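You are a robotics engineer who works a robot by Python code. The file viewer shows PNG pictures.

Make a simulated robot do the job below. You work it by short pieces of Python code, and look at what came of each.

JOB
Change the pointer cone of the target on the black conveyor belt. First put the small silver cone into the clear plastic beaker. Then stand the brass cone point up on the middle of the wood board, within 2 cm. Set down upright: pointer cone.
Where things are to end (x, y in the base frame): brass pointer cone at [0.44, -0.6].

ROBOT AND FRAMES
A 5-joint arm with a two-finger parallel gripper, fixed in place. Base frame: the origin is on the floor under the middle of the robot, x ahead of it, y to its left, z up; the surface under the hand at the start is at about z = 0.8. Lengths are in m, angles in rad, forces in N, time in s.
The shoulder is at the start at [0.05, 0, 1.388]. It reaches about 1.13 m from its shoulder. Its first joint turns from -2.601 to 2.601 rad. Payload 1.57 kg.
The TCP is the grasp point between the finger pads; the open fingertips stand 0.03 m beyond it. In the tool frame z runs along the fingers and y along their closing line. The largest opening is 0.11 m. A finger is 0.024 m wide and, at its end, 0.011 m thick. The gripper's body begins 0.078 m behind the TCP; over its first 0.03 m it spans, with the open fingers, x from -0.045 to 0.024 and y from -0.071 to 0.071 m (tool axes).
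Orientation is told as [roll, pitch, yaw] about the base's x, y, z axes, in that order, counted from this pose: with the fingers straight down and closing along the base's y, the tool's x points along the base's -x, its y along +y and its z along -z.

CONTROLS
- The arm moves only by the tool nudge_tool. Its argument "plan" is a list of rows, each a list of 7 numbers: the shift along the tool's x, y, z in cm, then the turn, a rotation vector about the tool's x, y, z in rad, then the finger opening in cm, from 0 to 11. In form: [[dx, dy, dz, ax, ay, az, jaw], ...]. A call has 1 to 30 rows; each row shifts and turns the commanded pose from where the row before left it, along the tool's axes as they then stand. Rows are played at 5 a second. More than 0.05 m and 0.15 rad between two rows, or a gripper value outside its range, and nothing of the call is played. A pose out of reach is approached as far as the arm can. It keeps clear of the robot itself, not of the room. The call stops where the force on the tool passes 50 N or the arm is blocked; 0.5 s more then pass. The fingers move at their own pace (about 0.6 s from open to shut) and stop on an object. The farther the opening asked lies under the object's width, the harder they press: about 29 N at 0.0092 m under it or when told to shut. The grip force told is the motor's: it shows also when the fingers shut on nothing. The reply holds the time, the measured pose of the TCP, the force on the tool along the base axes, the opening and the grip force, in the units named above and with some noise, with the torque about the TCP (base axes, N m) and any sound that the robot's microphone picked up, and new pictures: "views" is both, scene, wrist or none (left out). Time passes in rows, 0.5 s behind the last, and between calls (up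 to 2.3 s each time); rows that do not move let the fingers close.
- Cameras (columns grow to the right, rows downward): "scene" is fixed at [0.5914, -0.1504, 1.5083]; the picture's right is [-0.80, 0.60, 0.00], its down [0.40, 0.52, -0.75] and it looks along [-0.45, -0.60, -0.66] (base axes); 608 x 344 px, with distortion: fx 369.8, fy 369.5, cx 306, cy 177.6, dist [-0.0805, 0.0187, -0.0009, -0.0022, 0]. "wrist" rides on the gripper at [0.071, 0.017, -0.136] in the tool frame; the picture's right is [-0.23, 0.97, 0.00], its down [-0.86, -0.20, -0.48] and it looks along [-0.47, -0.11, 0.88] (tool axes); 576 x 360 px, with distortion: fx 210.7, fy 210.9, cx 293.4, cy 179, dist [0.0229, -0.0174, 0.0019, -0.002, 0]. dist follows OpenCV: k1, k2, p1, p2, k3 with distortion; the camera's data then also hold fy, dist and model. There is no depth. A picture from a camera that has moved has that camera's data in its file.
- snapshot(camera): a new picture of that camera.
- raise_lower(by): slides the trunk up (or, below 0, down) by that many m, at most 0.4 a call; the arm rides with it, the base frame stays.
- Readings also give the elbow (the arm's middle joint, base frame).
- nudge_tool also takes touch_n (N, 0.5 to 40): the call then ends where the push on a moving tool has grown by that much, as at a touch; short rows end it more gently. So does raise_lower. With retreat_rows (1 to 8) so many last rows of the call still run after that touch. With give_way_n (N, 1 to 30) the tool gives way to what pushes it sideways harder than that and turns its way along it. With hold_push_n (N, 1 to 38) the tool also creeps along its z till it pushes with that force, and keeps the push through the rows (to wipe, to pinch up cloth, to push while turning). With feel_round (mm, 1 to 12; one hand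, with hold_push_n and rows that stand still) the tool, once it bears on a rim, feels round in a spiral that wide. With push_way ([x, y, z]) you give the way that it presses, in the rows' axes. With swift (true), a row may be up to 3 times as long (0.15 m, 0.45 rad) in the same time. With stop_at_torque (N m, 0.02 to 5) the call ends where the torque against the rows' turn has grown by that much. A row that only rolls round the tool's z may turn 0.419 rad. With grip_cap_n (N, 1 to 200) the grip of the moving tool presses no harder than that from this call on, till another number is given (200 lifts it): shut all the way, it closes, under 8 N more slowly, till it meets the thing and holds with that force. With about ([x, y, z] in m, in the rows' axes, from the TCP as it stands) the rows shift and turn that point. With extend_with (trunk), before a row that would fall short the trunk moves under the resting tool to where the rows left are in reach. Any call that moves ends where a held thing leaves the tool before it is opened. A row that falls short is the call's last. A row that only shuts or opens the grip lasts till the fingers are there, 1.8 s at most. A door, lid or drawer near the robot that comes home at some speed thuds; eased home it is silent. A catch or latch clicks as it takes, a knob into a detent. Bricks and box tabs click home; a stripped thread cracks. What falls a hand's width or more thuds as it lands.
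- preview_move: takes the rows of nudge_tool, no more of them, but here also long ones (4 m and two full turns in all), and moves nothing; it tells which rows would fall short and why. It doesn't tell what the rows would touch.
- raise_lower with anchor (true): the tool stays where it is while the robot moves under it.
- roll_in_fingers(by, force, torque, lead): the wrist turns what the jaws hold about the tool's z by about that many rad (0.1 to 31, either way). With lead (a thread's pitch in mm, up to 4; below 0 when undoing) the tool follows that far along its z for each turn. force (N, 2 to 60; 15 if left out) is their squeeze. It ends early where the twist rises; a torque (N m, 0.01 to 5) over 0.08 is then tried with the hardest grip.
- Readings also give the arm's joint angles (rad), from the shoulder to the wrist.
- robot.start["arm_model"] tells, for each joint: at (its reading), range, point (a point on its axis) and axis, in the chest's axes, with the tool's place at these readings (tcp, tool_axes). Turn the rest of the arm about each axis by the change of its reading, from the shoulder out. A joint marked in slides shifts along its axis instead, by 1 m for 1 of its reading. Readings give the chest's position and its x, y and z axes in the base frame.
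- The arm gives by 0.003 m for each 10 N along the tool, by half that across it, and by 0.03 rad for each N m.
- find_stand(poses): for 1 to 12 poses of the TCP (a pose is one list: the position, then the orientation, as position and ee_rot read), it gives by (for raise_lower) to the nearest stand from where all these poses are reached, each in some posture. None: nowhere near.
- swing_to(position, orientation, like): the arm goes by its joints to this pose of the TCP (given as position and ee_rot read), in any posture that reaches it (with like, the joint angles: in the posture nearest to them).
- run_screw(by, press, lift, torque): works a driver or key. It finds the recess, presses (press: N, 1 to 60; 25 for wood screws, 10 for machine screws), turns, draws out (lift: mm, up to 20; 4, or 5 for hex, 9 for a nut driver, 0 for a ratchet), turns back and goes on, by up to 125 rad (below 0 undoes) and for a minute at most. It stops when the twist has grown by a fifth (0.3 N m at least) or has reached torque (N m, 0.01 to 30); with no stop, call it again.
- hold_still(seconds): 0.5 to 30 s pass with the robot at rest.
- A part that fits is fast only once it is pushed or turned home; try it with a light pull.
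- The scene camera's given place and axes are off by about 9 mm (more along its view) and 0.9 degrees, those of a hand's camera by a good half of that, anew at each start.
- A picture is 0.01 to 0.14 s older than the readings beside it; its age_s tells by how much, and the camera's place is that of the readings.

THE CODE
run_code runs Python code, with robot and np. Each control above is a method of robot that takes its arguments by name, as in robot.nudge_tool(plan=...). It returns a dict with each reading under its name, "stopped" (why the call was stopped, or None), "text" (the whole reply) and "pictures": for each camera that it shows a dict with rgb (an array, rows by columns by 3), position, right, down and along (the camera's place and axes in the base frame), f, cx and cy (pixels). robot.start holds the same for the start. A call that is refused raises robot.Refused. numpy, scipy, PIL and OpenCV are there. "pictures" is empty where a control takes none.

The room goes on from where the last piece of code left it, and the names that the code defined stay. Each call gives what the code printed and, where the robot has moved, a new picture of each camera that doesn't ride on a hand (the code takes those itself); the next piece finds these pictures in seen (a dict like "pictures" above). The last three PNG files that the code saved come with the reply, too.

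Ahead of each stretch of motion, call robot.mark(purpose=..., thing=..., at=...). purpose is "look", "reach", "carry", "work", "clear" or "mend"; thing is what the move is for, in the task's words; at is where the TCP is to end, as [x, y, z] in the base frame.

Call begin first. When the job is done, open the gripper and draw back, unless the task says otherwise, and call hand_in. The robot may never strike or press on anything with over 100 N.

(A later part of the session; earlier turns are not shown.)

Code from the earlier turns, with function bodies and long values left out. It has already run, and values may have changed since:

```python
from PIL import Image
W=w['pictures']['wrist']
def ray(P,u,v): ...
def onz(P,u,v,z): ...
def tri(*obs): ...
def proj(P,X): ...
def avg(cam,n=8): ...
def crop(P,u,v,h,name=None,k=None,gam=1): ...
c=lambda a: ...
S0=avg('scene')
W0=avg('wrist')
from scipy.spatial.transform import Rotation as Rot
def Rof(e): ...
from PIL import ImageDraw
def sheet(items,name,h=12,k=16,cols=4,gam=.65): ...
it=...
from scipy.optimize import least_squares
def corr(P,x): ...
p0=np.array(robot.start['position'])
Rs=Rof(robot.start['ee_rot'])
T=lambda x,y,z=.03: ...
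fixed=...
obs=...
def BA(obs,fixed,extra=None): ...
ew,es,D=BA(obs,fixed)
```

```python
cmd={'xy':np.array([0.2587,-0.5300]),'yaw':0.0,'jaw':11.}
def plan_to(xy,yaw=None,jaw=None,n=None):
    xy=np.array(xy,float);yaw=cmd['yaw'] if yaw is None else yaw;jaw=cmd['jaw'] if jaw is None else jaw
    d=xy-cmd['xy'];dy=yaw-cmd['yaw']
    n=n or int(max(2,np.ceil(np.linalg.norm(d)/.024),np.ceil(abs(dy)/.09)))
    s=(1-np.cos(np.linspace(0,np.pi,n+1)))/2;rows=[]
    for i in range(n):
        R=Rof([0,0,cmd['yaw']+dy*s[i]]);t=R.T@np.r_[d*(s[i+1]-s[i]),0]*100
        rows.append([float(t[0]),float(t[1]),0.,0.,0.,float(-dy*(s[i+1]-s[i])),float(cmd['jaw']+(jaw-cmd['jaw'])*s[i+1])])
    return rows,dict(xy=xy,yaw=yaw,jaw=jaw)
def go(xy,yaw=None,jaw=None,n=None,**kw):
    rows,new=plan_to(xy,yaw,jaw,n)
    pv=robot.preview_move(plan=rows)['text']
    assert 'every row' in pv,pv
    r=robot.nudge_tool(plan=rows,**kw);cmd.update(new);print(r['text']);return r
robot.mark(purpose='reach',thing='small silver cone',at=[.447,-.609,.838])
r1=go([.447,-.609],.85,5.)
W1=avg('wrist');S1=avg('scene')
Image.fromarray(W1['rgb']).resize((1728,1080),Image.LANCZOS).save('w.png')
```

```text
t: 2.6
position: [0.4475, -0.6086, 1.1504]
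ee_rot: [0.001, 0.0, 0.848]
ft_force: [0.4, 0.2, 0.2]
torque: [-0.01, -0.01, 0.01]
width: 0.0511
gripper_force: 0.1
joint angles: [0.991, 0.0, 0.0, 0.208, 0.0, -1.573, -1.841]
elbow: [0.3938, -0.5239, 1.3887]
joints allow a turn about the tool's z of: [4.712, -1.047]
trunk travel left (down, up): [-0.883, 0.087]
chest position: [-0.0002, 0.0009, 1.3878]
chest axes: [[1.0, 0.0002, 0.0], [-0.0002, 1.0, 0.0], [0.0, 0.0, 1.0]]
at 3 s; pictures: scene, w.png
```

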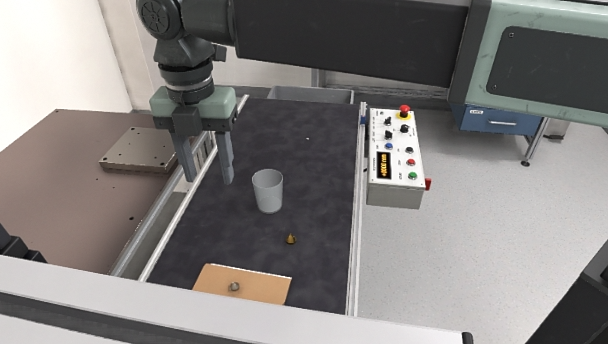

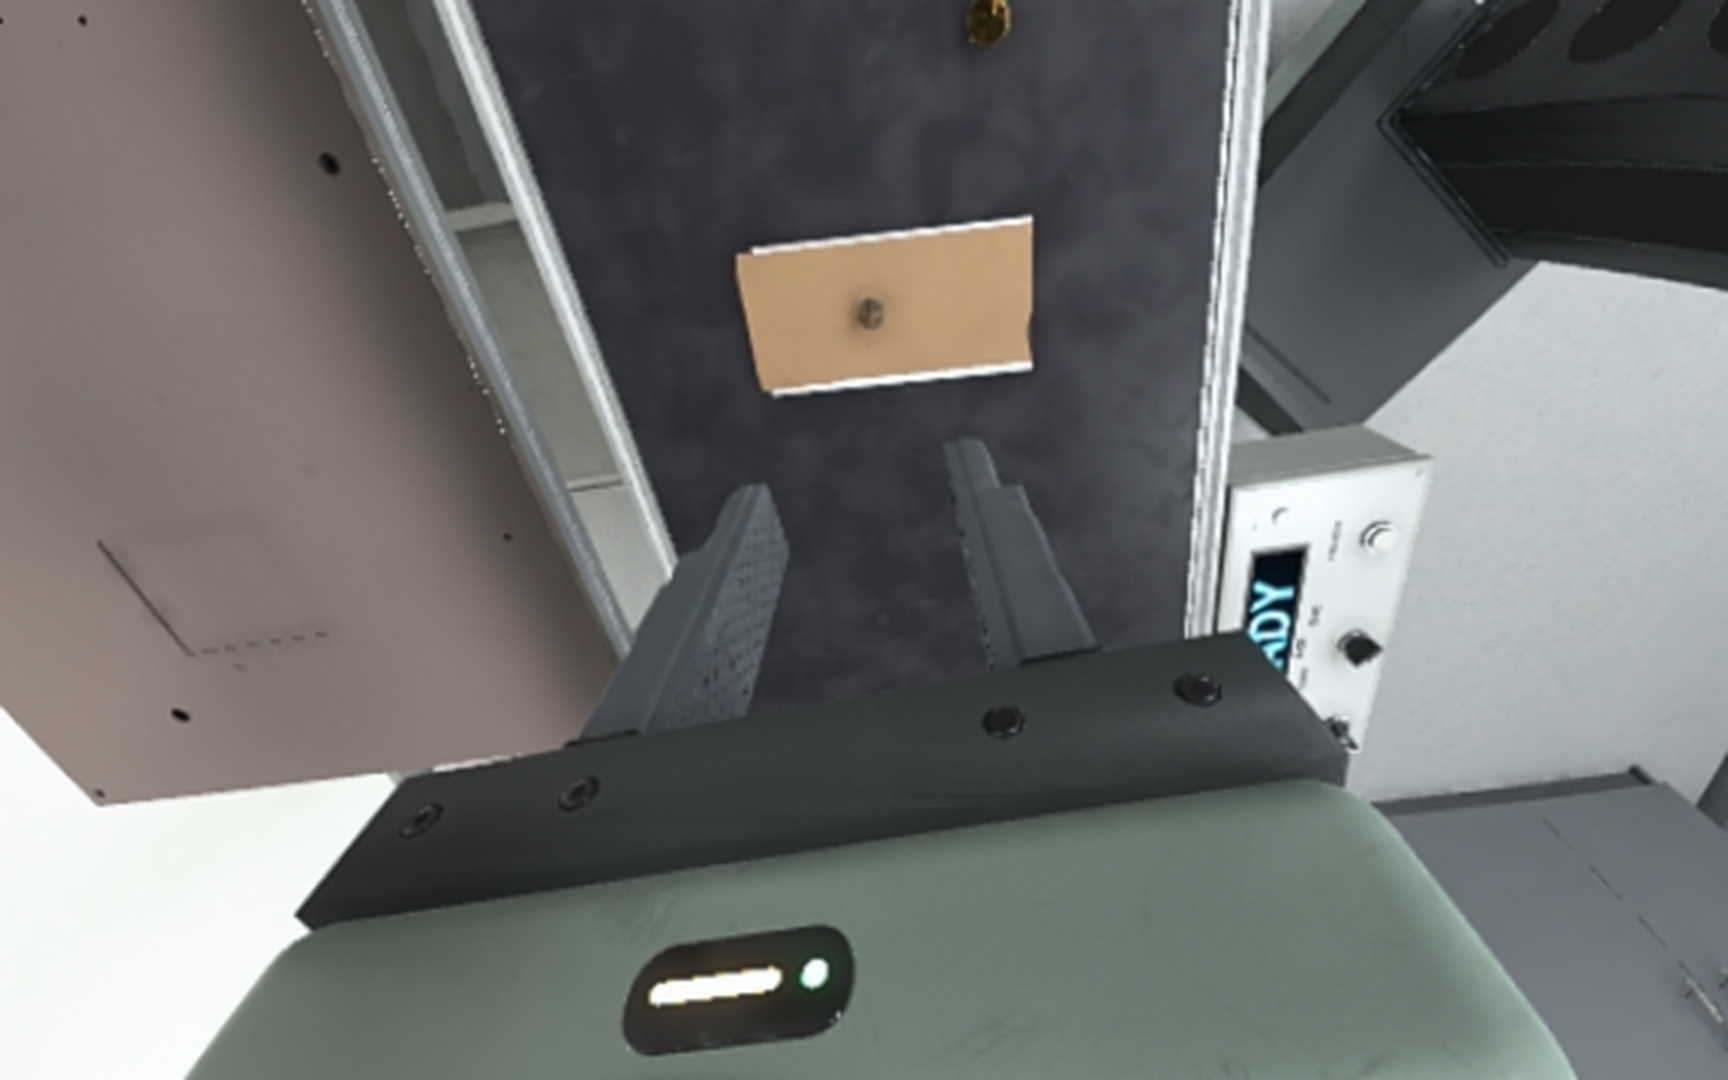

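```python
p1=np.array(r1['position']);R1=Rof(r1['ee_rot']);T1=lambda x,y,z=.03:p1+R1@np.array([x,y,z])
hw=r1['width']/2
it=[(W1,343.8,70.8),(W1,244.8,84.0),(W1,254,131.5),(W1,343.6,122.8),(W1,289.5,104.3),(W1,329,6.5)]
it+=[(W1,*proj(corr(W1,ew),T1(x,y))[0]) for x,y in[(.012,-hw),(-.012,-hw),(.012,hw)]]
it+=[(S1,*proj(corr(S1,es),T1(x,y))[0]) for x,y in[(-.012,-hw),(.012,-hw),(-.012,hw)]]
sheet(it,'m.png')
print({n:proj(corr(W1,ew),D[n]) for n in D})
Wc0=corr(W0,ew);Wc1=corr(W1,ew)
print('box',tri((Wc0,c(1405),c(190)),(Wc1,c(1432),c(457))),tri((Wc0,c(1222),c(390)),(Wc1,c(1230),c(485))))
```

```text
{'bc1': array([[343.8964,  71.6051]]), 'bc2': array([[244.1957,  84.1097]]), 'silver': array([[289.7531, 104.4664]]), 'brass': array([[327.8844,   7.3236]]), 'rim': array([[ 265.3575, -110.5407]])}
box (array([ 0.2643, -0.142 ,  0.7735]), [0.0005801812117632507, 0.0005801812117632936]) (array([ 0.3837, -0.2667,  0.7764]), [0.0004408829511292098, 0.00044088295112904306])
at 3 s; pictures: m.png
```

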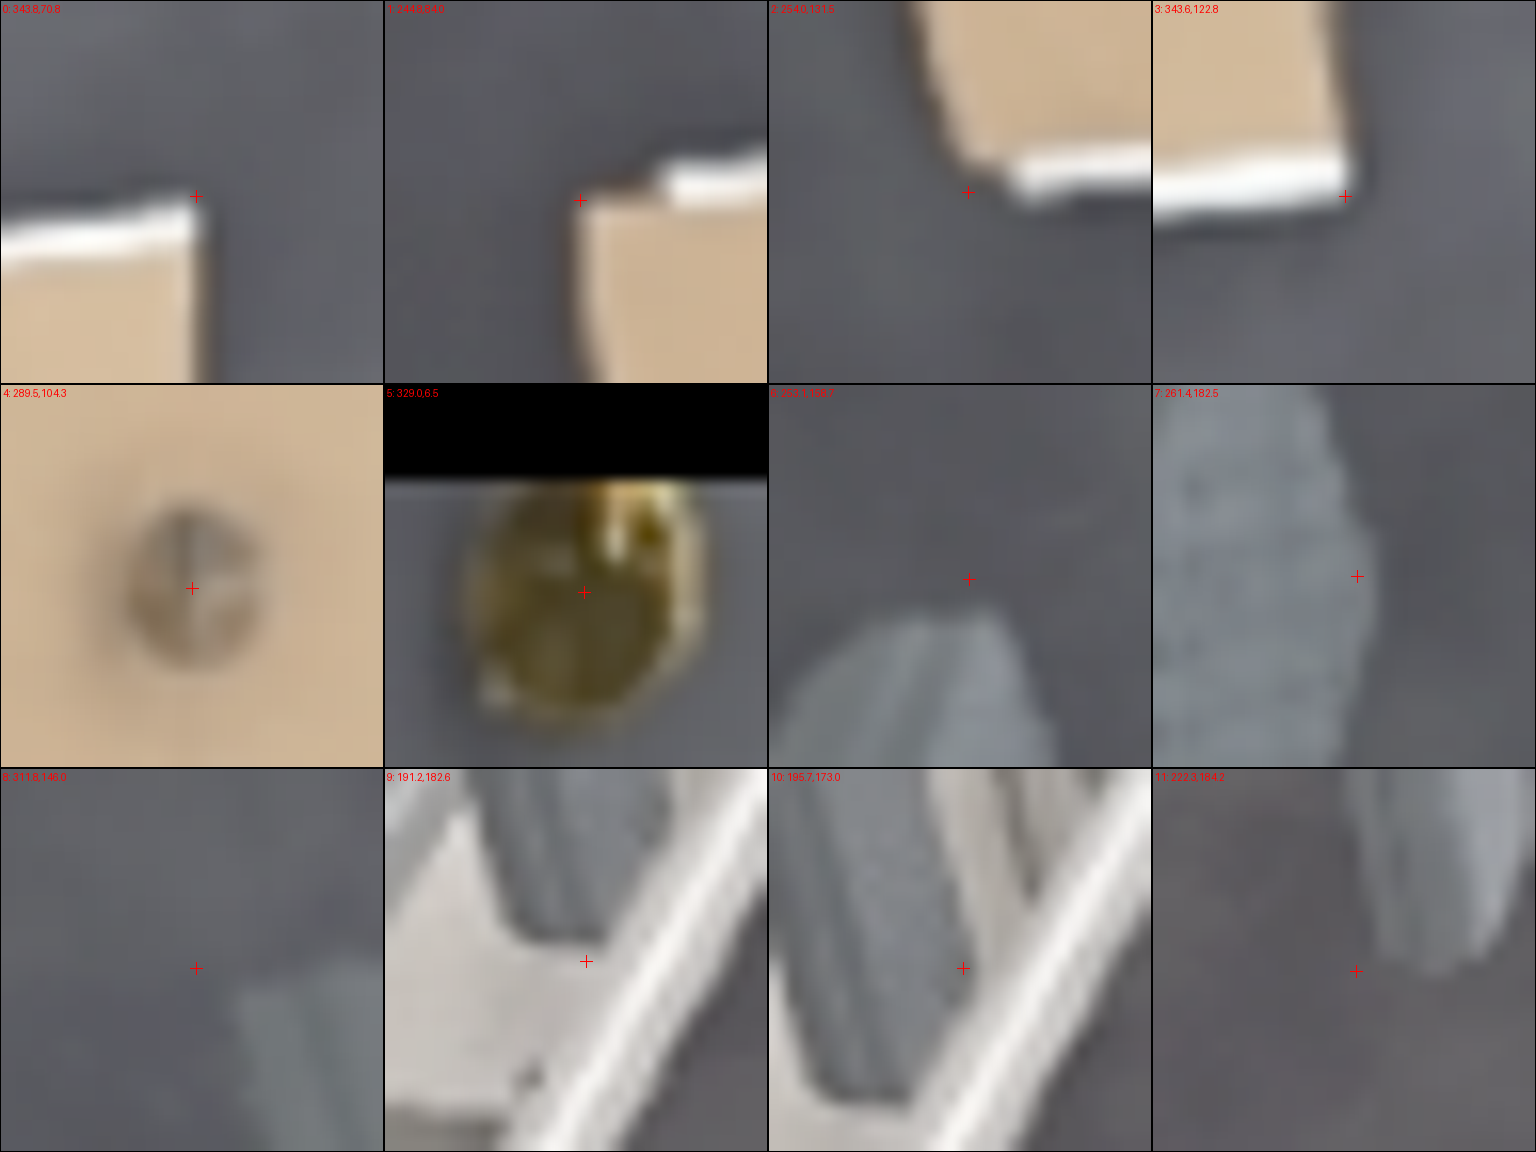

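```python
obs['bc1'].append(('w',W1,(343.8,71.0)));obs['bc2'].append(('w',W1,(244.5,84.1)));obs['silver'].append(('w',W1,(289.7,104.3)))
obs['bc3']=[('w',W0,(275.8,215.6)),('w',W1,(253.9,130))]
obs['bc4']=[('w',W0,(321.7,162)),('w',W1,(343.8,123))]
ew,es,D=BA(obs,fixed)
assert max(D[k][2] for k in('bc1','bc2','bc3','bc4'))<.815
r2=robot.raise_lower(by=-.27);print(r2['text'])
W2=avg('wrist');S2=avg('scene')
Image.fromarray(W2['rgb']).resize((1728,1080),Image.LANCZOS).save('w.png')
crop(W2,287,155,45,'a.png');crop(S2,230,270,40,'b.png')
```

```text
w [ 0.0059 -0.0032 -0.0038  0.0004  0.0012 -0.0014] [0.0009 0.0011 0.0009 0.0055 0.0042 0.0039] 
s [-0.001  -0.0024  0.0004  0.007  -0.0045  0.0007] [0.0041 0.0042 0.0053 0.0056 0.0058 0.0052]
[ 1.5 -0.8 -0.9  0.1  0.2 -0.2 -0.2 -0.4  0.   0.6 -0.4  0.1  0.2 -0.4
 -0.1  0.8  0.  -0.6  0.2  0.1  0.6 -0.4 -0.6  0.4 -0.3  0.   0.1  0.1
  0.1  0.2  0.6 -0.1 -0.1 -0.2 -0.2 -0.2 -0.1  0.3  0.1  0.1  0.1 -0.1
  0.1 -0.1 -0.1 -0.   0.  -0.  -0.  -0.  -1.  -0.5  0.3  0.8  0.3  0.1
 -0.1 -0.3]
bc1 [ 0.3307 -0.5564  0.8049] [0.0015 0.0016 0.0043]
bc2 [ 0.4696 -0.7089  0.8057] [0.0016 0.0027 0.0053]
silver [ 0.447  -0.6095  0.8084] [0.0014 0.0019 0.0048]
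brass [ 0.2698 -0.6493  0.8021] [0.0018 0.0027 0.0051]
rim [ 0.24   -0.7905  0.8892] [0.0018 0.0043 0.005 ]
bc3 [ 0.5421 -0.643   0.8073] [0.0029 0.0023 0.0073]
bc4 [ 0.4089 -0.4861  0.8053] [0.0016 0.0016 0.0057]
t: 6.0
position: [0.4468, -0.6086, 0.8806]
ee_rot: [0.001, 0.0, 0.848]
ft_force: [-0.8, -0.2, -0.7]
torque: [-0.03, -0.06, -0.01]
width: 0.0511
gripper_force: 0.0
joint angles: [0.993, 0.0, 0.0, 0.208, 0.0, -1.571, -1.841]
elbow: [0.3939, -0.5267, 1.1193]
trunk travel left (down, up): [-0.613, 0.357]
chest position: [0.0001, -0.0006, 1.1178]
chest axes: [[1.0, 0.0002, 0.0], [-0.0002, 1.0, 0.0001], [0.0, -0.0001, 1.0]]
crop origin 242 110 k 10
crop origin 190 230 k 11
at 6 s; pictures: scene, w.png, a.png, b.png
```

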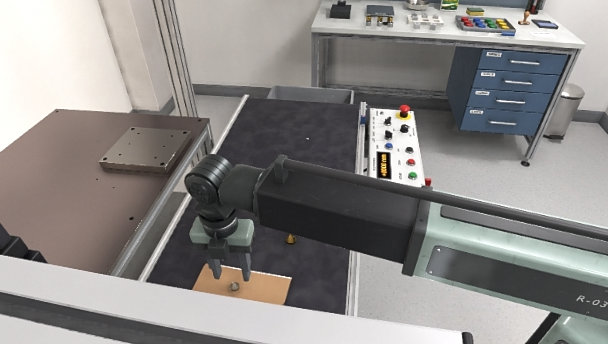

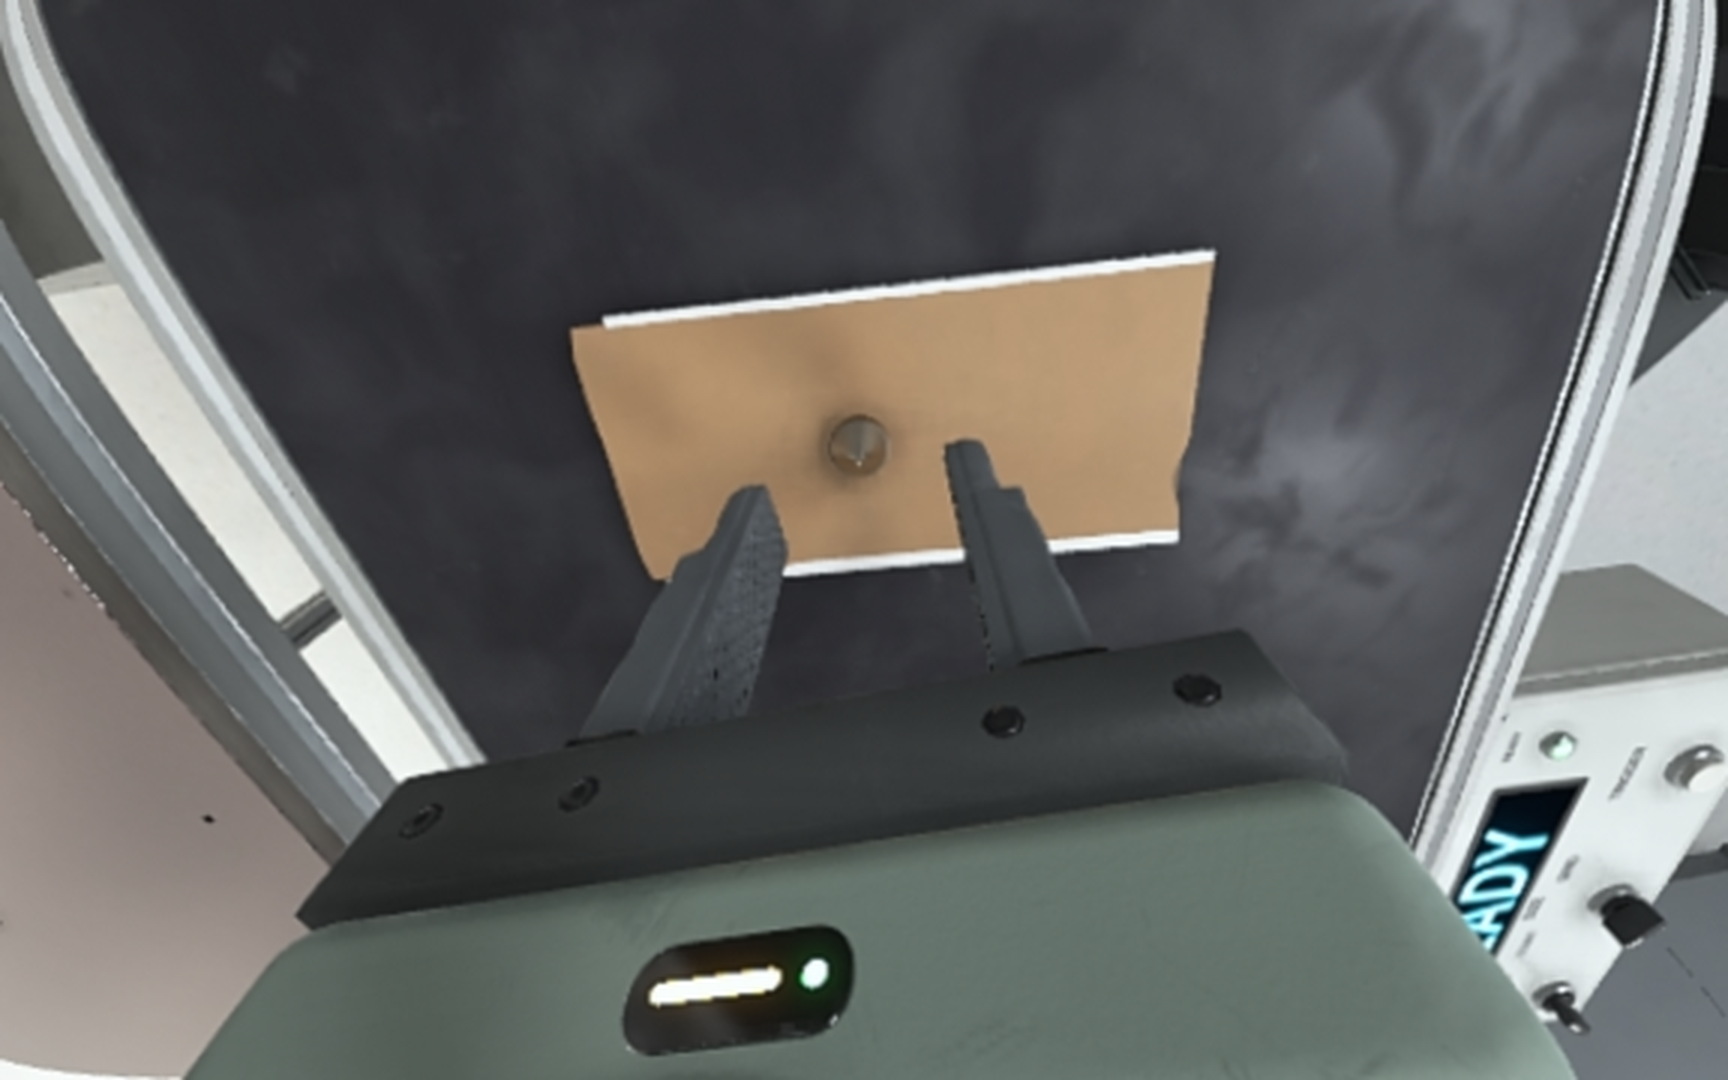

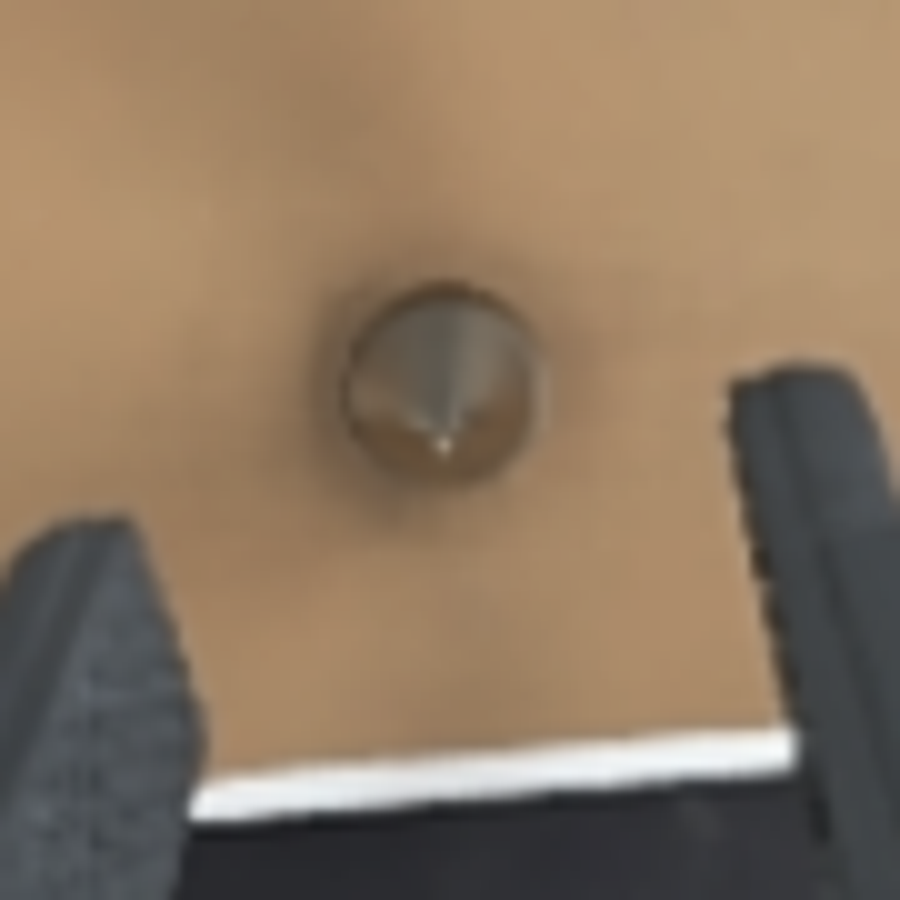

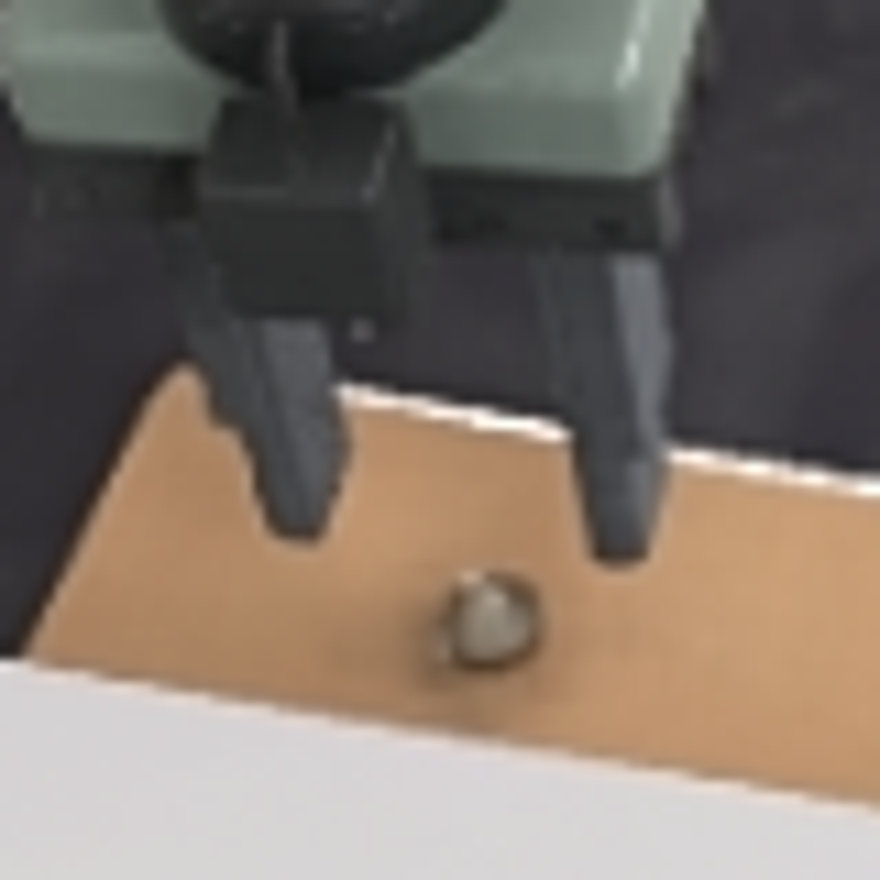

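```python
it=[(W2,404.8,82.5),(W2,189.5,109),(W2,217,193.2),(W2,392.5,180),(W2,285.9,148.4),(W2,286,154.2),(W2,254.8,160.8),(W2,262.6,183.5),(W2,314.3,147.7),(W2,320,171),(S2,219.2,279.3),(S2,243.2,281)]
sheet(it,'m.png')
obs['bc1'].append(('w',W2,(404.8,82.5)));obs['bc2'].append(('w',W2,(189.5,109)));obs['bc3'].append(('w',W2,(217,193.2)));obs['bc4'].append(('w',W2,(392.5,180)))
obs['silver'].append(('w',W2,(285.9,148.4)))
ew,es,D=BA(obs,fixed)
```

```text
w [ 0.0064 -0.0028 -0.004   0.0028 -0.0014 -0.0036] [0.0005 0.0004 0.0009 0.0017 0.002  0.0032] 
s [-0.0003 -0.0024 -0.0025  0.0064 -0.0057  0.0004] [0.004  0.0041 0.0047 0.0055 0.0056 0.0044]
[ 1.6 -0.7 -1.   0.4 -0.2 -0.5 -0.  -0.4 -0.3  0.6 -0.5  0.   0.4 -0.5
 -0.1  0.7 -0.1 -0.3  0.1  0.3  0.7 -0.4 -0.6  0.3 -0.   0.2 -0.   0.3
 -0.4  0.7  0.2 -0.4  1.  -0.2  0.2 -0.   0.1  0.2 -0.4 -0.2 -0.   0.3
  0.   0.1 -0.3  0.   0.2 -0.1  0.1 -0.1 -0.2 -0.1  0.1 -0.2 -0.2 -0.2
 -1.1 -0.7 -0.2  0.6  0.2  0.2  0.2 -0.4 -0.3 -0.6 -0.   0.4]
bc1 [ 0.331  -0.5573  0.8015] [0.0007 0.0008 0.0018]
bc2 [ 0.4705 -0.7103  0.8025] [0.0013 0.001  0.0029]
silver [ 0.4478 -0.6108  0.805 ] [0.0009 0.0007 0.0023]
brass [ 0.2694 -0.6512  0.7986] [0.0012 0.0019 0.0037]
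rim [ 0.2396 -0.7933  0.8867] [0.0013 0.0032 0.0041]
bc3 [ 0.5439 -0.645   0.8023] [0.0024 0.0008 0.0035]
bc4 [ 0.4087 -0.4867  0.8007] [0.0008 0.0014 0.0022]
at 6 s; pictures: m.png
```

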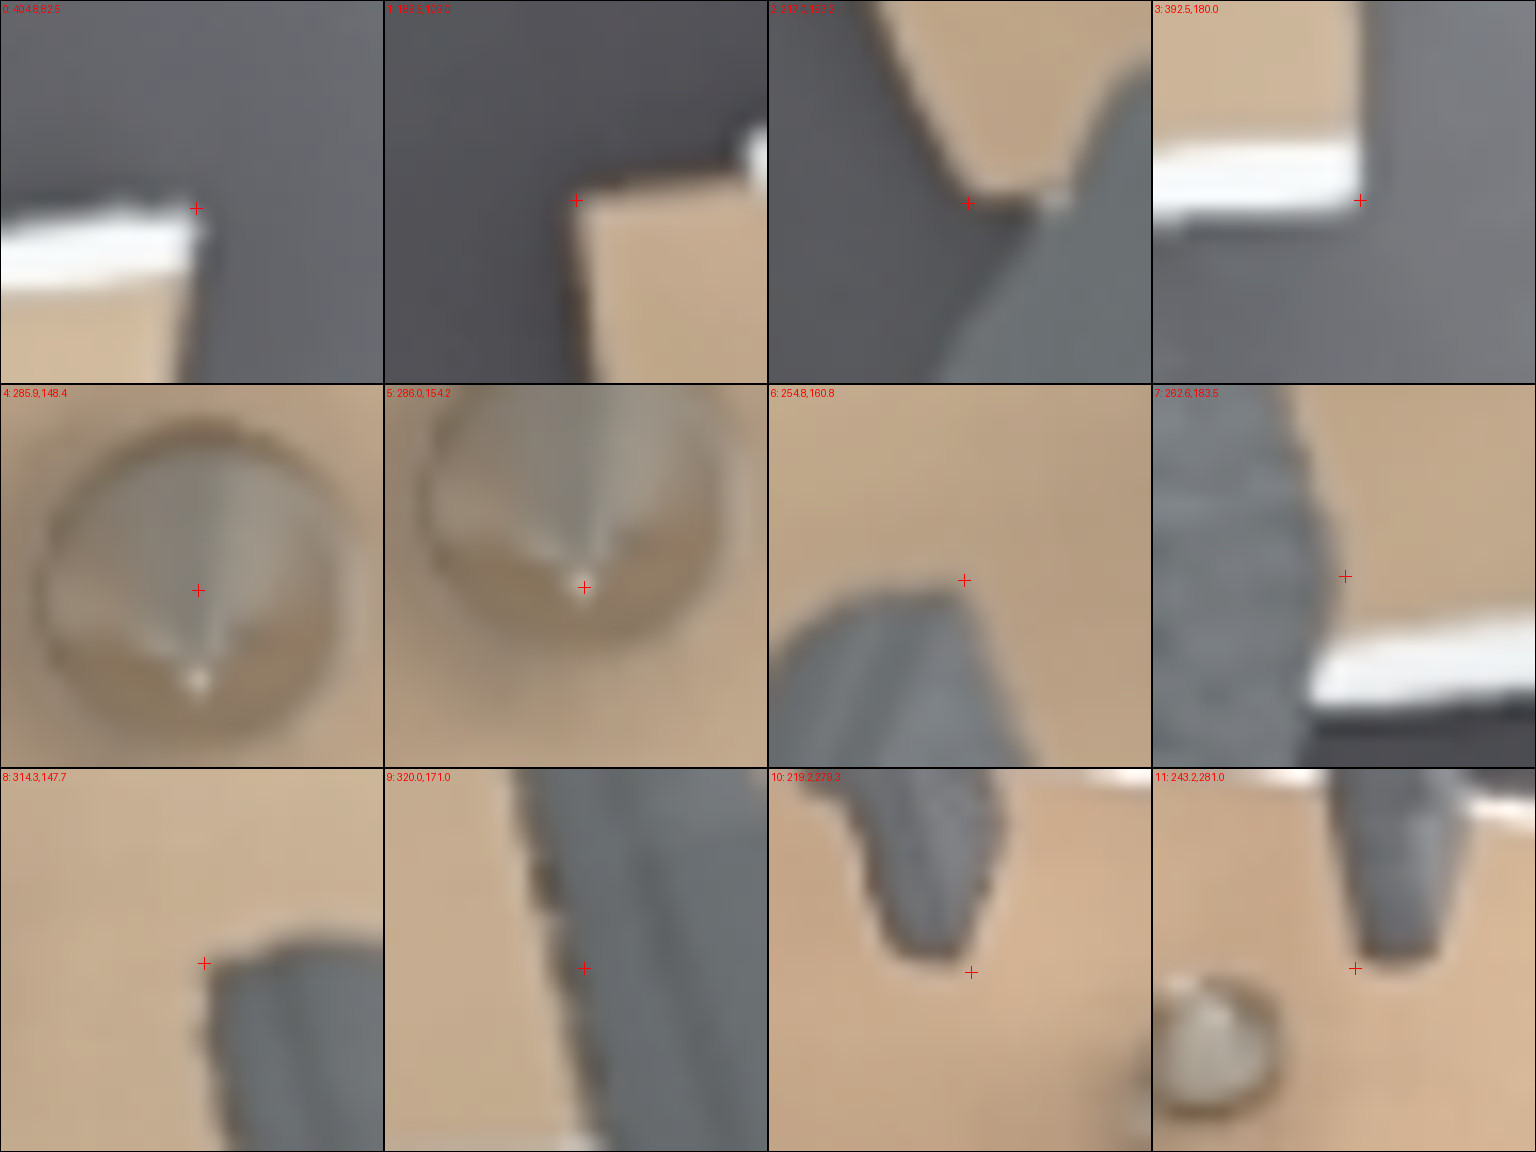

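```python
robot.mark(purpose='reach',thing='small silver cone',at=[.448,-.610,.833])
r3=robot.raise_lower(by=-.0495,touch_n=2.5);print(r3['text'])
W3=avg('wrist');S3=avg('scene')
crop(W3,287,165,45,'a.png');crop(S3,230,275,40,'b.png')
```

```text
t: 9.5
position: [0.4467, -0.609, 0.8341]
ee_rot: [0.001, 0.0, 0.848]
ft_force: [0.8, -0.4, 5.9]
torque: [-0.02, -0.02, -0.02]
width: 0.0505
gripper_force: 0.2
joint angles: [0.993, 0.0, 0.0, 0.208, 0.0, -1.571, -1.841]
elbow: [0.39, -0.5266, 1.0699]
trunk travel left (down, up): [-0.568, 0.402]
chest position: [-0.0004, 0.0003, 1.0732]
chest axes: [[1.0, 0.0001, 0.0002], [-0.0001, 1.0, -0.0002], [-0.0002, 0.0002, 1.0]]
stopped: the force on the tool changed by as much as was asked; the commanded pose is now the measured one
crop origin 242 120 k 10
crop origin 190 235 k 11
at 10 s; pictures: scene, a.png, b.png
```

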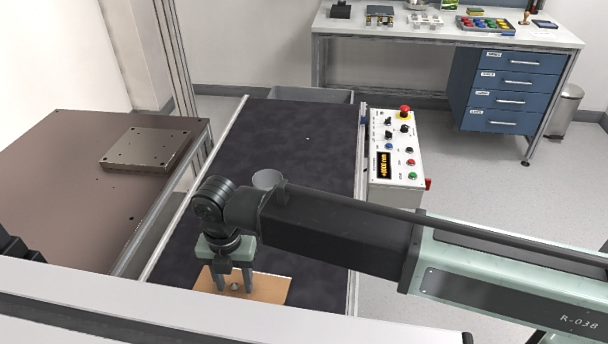

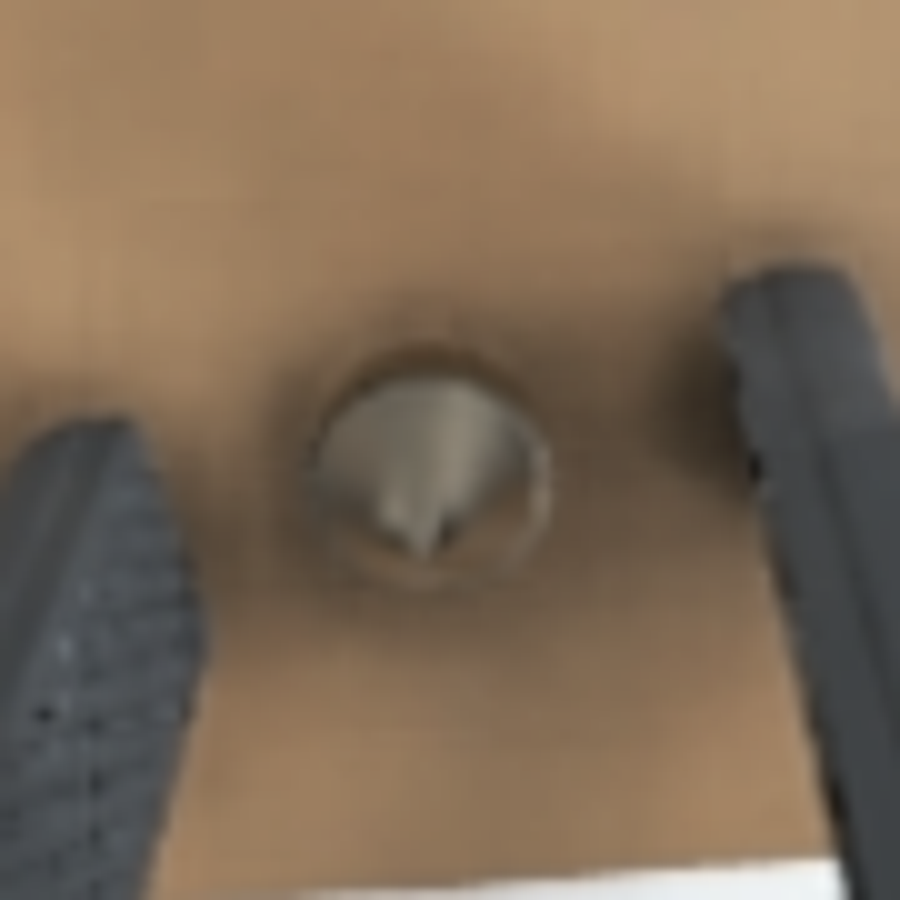

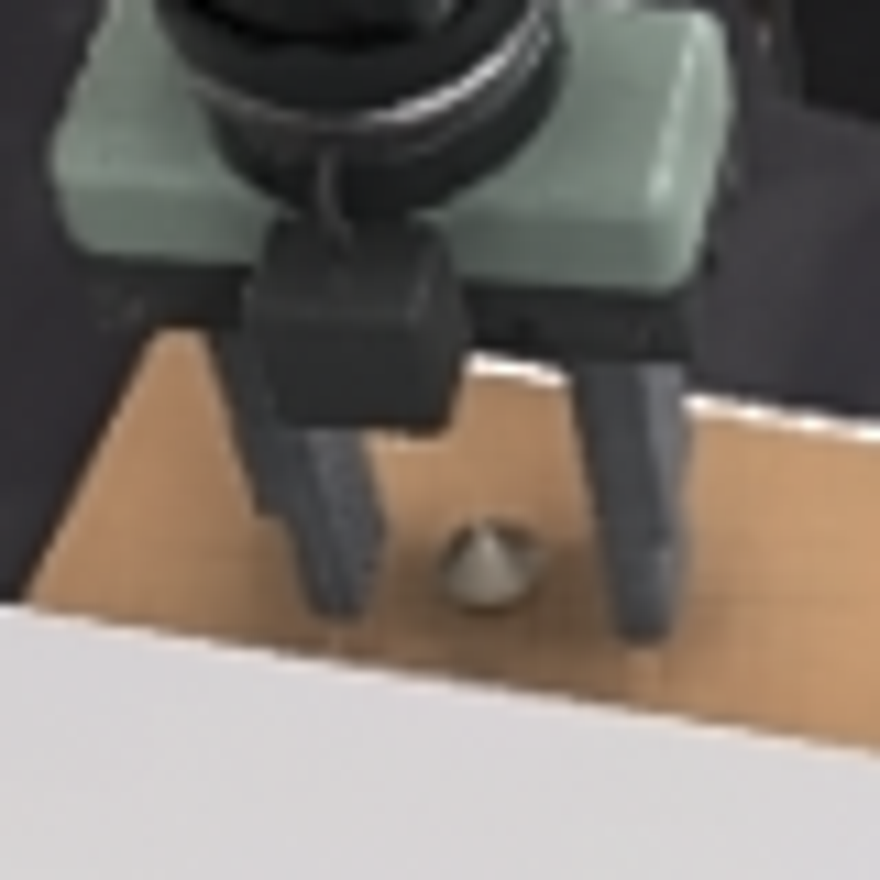

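```python
r=robot.hold_still(seconds=.5);print(r['text']);print(W3['position'],W2['position'])
```

```text
t: 10.1
position: [0.4467, -0.609, 0.8341]
ee_rot: [0.001, 0.0, 0.848]
ft_force: [1.1, -0.1, 4.8]
mean force: [0.34, -0.36, 4.73]
torque: [-0.06, 0.02, -0.02]
width: 0.0505
gripper_force: 0.0
joint angles: [0.993, 0.0, 0.0, 0.208, 0.0, -1.571, -1.841]
elbow: [0.39, -0.5266, 1.0699]
trunk travel left (down, up): [-0.568, 0.402]
chest position: [-0.0003, 0.0003, 1.0732]
chest axes: [[1.0, 0.0001, 0.0002], [-0.0001, 1.0, -0.0002], [-0.0002, 0.0002, 1.0]]
[ 0.3884 -0.6517  0.9702] [ 0.3867 -0.6521  1.0153]
at 10 s; pictures: scene
```

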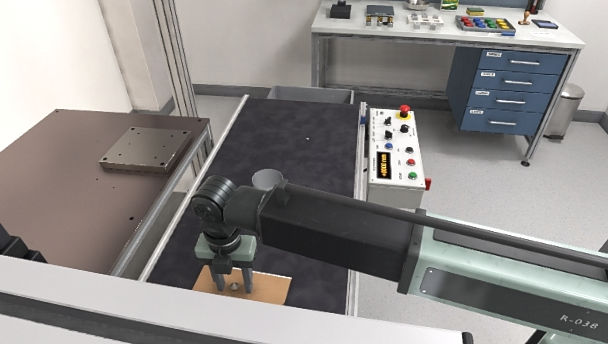

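```python
r=robot.raise_lower(by=.0015);print(r['text'])
```

```text
t: 10.6
position: [0.4467, -0.6094, 0.8358]
ee_rot: [0.001, 0.0, 0.848]
ft_force: [-0.8, 0.0, 0.7]
torque: [-0.01, 0.04, 0.05]
width: 0.0511
gripper_force: 0.1
joint angles: [0.993, 0.0, 0.0, 0.208, 0.0, -1.571, -1.841]
elbow: [0.3925, -0.5242, 1.0714]
trunk travel left (down, up): [-0.569, 0.401]
chest position: [-0.0007, -0.0001, 1.0731]
chest axes: [[1.0, 0.0001, 0.0], [-0.0001, 1.0, 0.0], [0.0, 0.0, 1.0]]
at 11 s; pictures: scene
```

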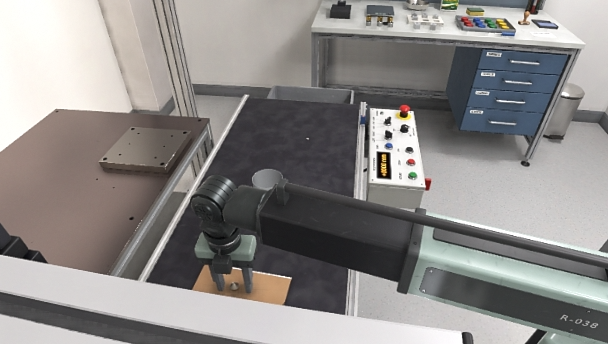

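```python
r4=robot.nudge_tool(plan=[[0,-.15,0,0,0,0,3.5],[0,0,0,0,0,0,0]],grip_cap_n=12);print(r4['text'])
W4=avg('wrist');S4=avg('scene')
crop(W4,287,165,45,'a.png');crop(S4,230,275,40,'b.png')
Image.fromarray(W4['rgb']).resize((1728,1080),Image.LANCZOS).save('w.png')
```

```text
t: 12.9
position: [0.4491, -0.6117, 0.8355]
ee_rot: [0.003, 0.0, 0.848]
ft_force: [-0.8, -0.2, 0.2]
torque: [0.04, -0.02, -0.02]
width: 0.0199
gripper_force: 10.3
joint angles: [0.993, 0.0, 0.0, 0.209, 0.0, -1.573, -1.841]
elbow: [0.3944, -0.5277, 1.0747]
joints allow a turn about the tool's z of: [4.712, -1.047]
trunk travel left (down, up): [-0.569, 0.401]
chest position: [0.0003, 0.0004, 1.0732]
chest axes: [[1.0, 0.0001, 0.0], [-0.0001, 1.0, 0.0], [0.0, 0.0, 1.0]]
crop origin 242 120 k 10
crop origin 190 235 k 11
at 13 s; pictures: scene, a.png, b.png, w.png
```

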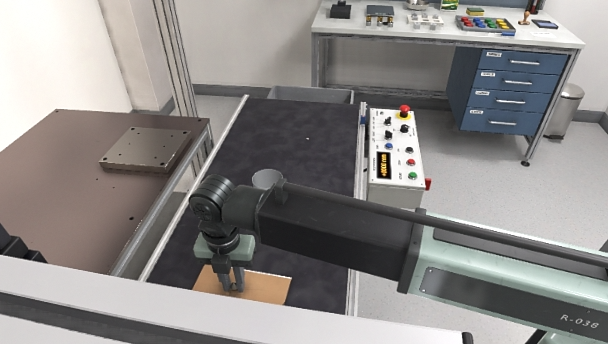

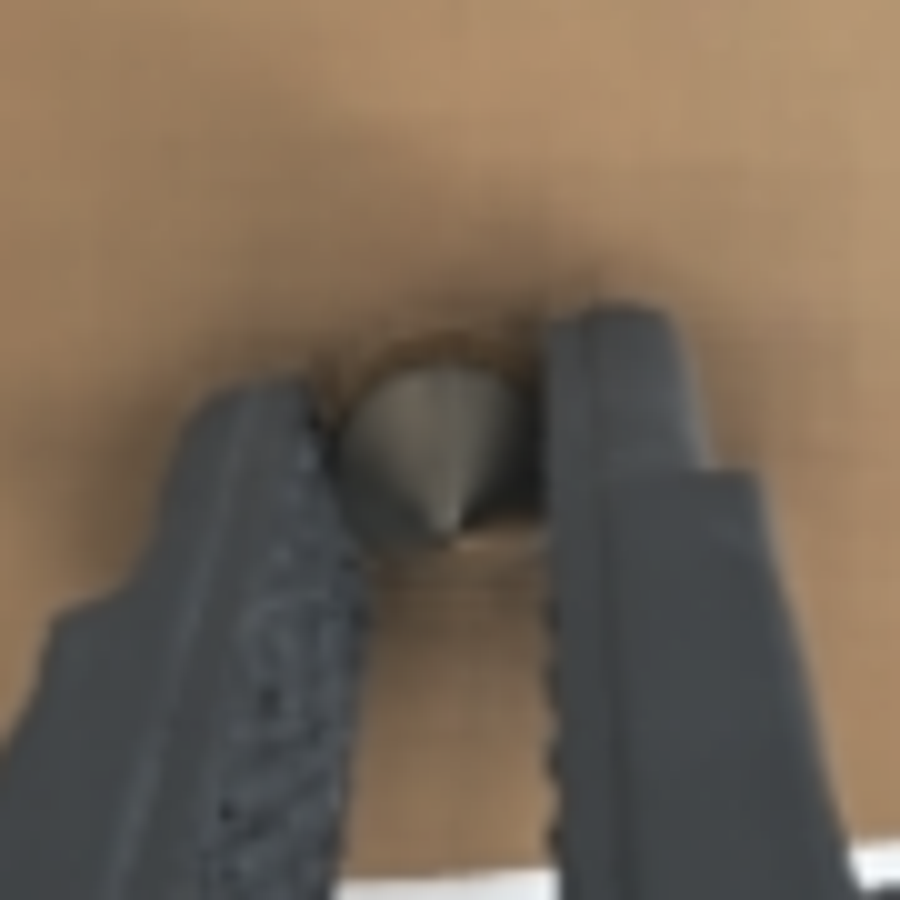

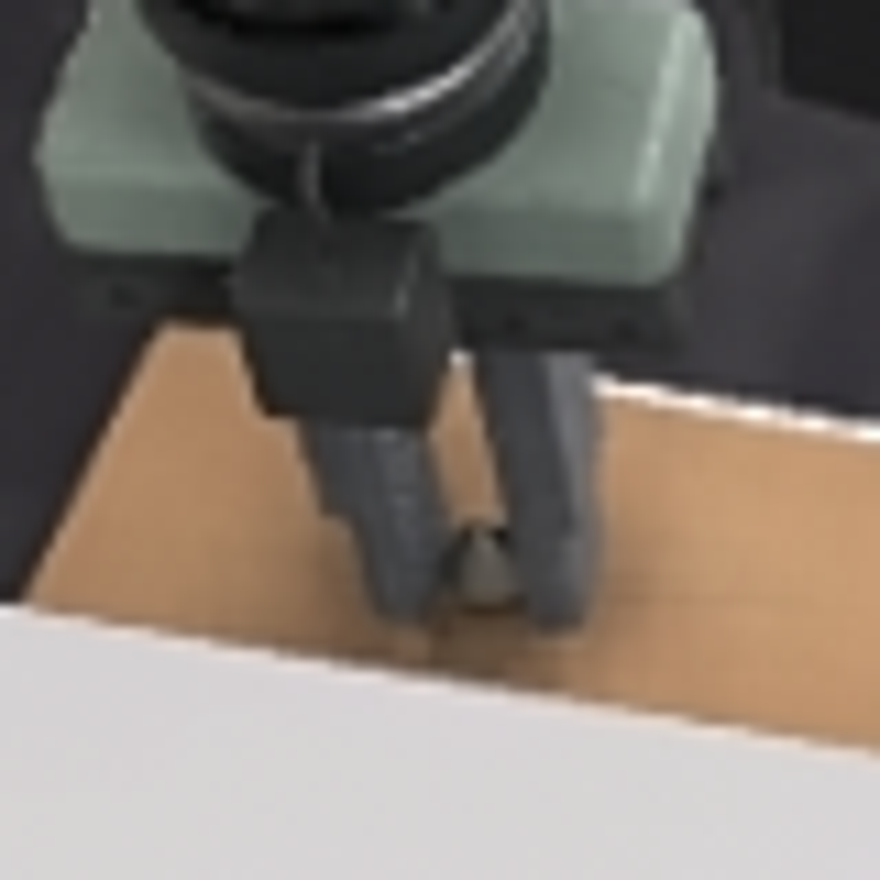

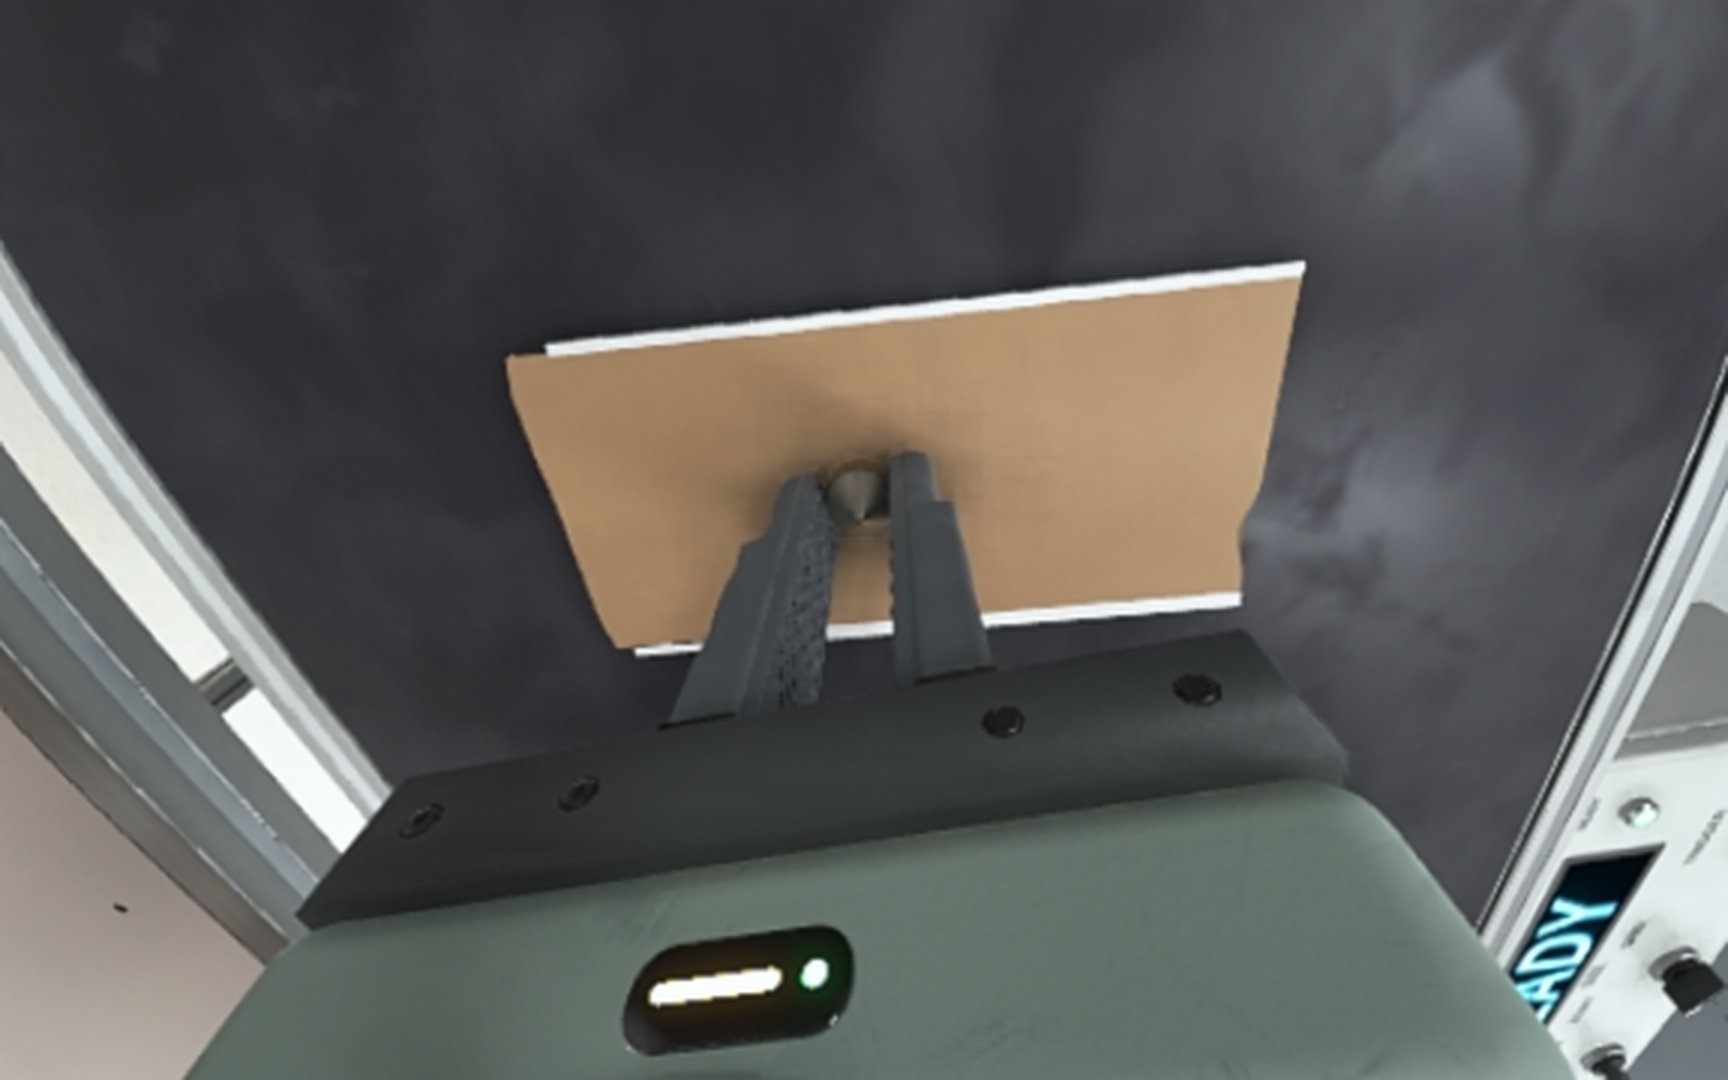

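```python
ex=lambda D:np.array([(np.mean([D[k][2] for k in('bc1','bc2','bc3','bc4')])-.804)/.001])
ew,es,D=BA(obs,fixed,ex)
def overlay(P,u,v,h,curves,k=None,gam=.8):
    k=k or int(800/(2*h));im=crop(P,u,v,h,k=k,gam=gam);d=ImageDraw.Draw(im)
    for X in curves:
        for q in (proj(P,X)-[int(round(u))-h,int(round(v))-h]+.5)*k: d.ellipse([q[0]-1.5,q[1]-1.5,q[0]+1.5,q[1]+1.5],fill='red')
    return im
circ=lambda x,y,z,r,n=40:np.array([[x+r*np.cos(a),y+r*np.sin(a),z] for a in np.linspace(0,2*np.pi,n,endpoint=False)])
def side(ims,name):
    M=Image.new('RGB',(sum(i.width for i in ims),max(i.height for i in ims)));x=0
    for i in ims:M.paste(i,(x,0));x+=i.width
    M.save(name)
bx,by,bz=D['rim'];cv=[circ(bx,by,bz,.039),circ(bx,by,.797,.033)]
side([overlay(corr(S0,es),268,190,30,cv),overlay(corr(W0,ew),163,132,40,cv)],'m.png')
Wc4=corr(W4,ew)
# finger outline in the tool frame (plane x=+0.012)
Rc=np.array([W4['right'],W4['down'],W4['along']]).T
R4=Rof(r4['ee_rot']);p4=np.array(r4['position'])
for uv in [(820,472),(782,488),(765,535),(742,546),(735,580),(720,605),(672,720),(890,457),(928,455),(938,500),(955,502),(990,665),(912,680),(750,710)]:
    o,d=ray(Wc4,c(uv[0]),c(uv[1]));o=R4.T@(o-p4);d=R4.T@d
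    print(uv,o+d*(.011-o[0])/d[0])
```

```text
w [ 0.0065 -0.0028 -0.0043  0.0025 -0.0019 -0.003 ] [0.0005 0.0004 0.0009 0.0016 0.002  0.0032] 
s [-0.0008 -0.0021 -0.001   0.0071 -0.005   0.0017] [0.004  0.0041 0.0046 0.0055 0.0056 0.0043]
[ 1.6 -0.7 -1.1  0.4 -0.3 -0.4 -0.1 -0.4 -0.1  0.6 -0.5  0.2  0.6 -0.6
  0.1  0.6 -0.3 -0.4 -0.1  0.2  0.7 -0.4 -0.6  0.3 -0.1  0.4 -0.1  0.3
 -0.4  0.6  0.4 -0.4  1.  -0.1  0.3 -0.2  0.3  0.1 -0.5 -0.1 -0.1  0.4
 -0.   0.2 -0.3 -0.1  0.3 -0.1  0.1 -0.1 -0.1 -0.1  0.2 -0.2 -0.2 -0.2
 -1.3 -0.6  0.   0.2  0.2  0.5 -0.  -0.3 -0.3 -0.8  0.1  0.6 -0.7]
bc1 [ 0.3311 -0.5575  0.8026] [0.0007 0.0008 0.0016]
bc2 [ 0.4698 -0.7099  0.8043] [0.0011 0.001  0.0024]
silver [ 0.4475 -0.611   0.8061] [0.0008 0.0006 0.0021]
brass [ 0.2693 -0.6511  0.7995] [0.0012 0.0019 0.0036]
rim [ 0.2394 -0.7931  0.8874] [0.0013 0.0032 0.004 ]
bc3 [ 0.5426 -0.645   0.8045] [0.0022 0.0008 0.0029]
bc4 [ 0.4086 -0.4871  0.8019] [0.0008 0.0013 0.002 ]
crop origin 238 160 k 13
crop origin 123 92 k 10
(820, 472) [ 0.011  -0.0066  0.0267]
(782, 488) [ 0.011  -0.0169  0.0209]
(765, 535) [ 0.011  -0.0171 -0.0064]
(742, 546) [ 0.011  -0.0221 -0.0097]
(735, 580) [ 0.011  -0.0205 -0.0251]
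(720, 605) [ 0.011  -0.0217 -0.034 ]
(672, 720) [ 0.011  -0.022  -0.0652]
(890, 457) [0.011  0.0136 0.0266]
(928, 455) [0.011  0.0241 0.0221]
(938, 500) [ 0.011   0.0246 -0.0068]
(955, 502) [ 0.011   0.0283 -0.0097]
(990, 665) [ 0.011   0.0279 -0.0656]
(912, 680) [ 0.011   0.0162 -0.0659]
(750, 710) [ 0.011  -0.0091 -0.0662]
at 13 s; pictures: m.png
```

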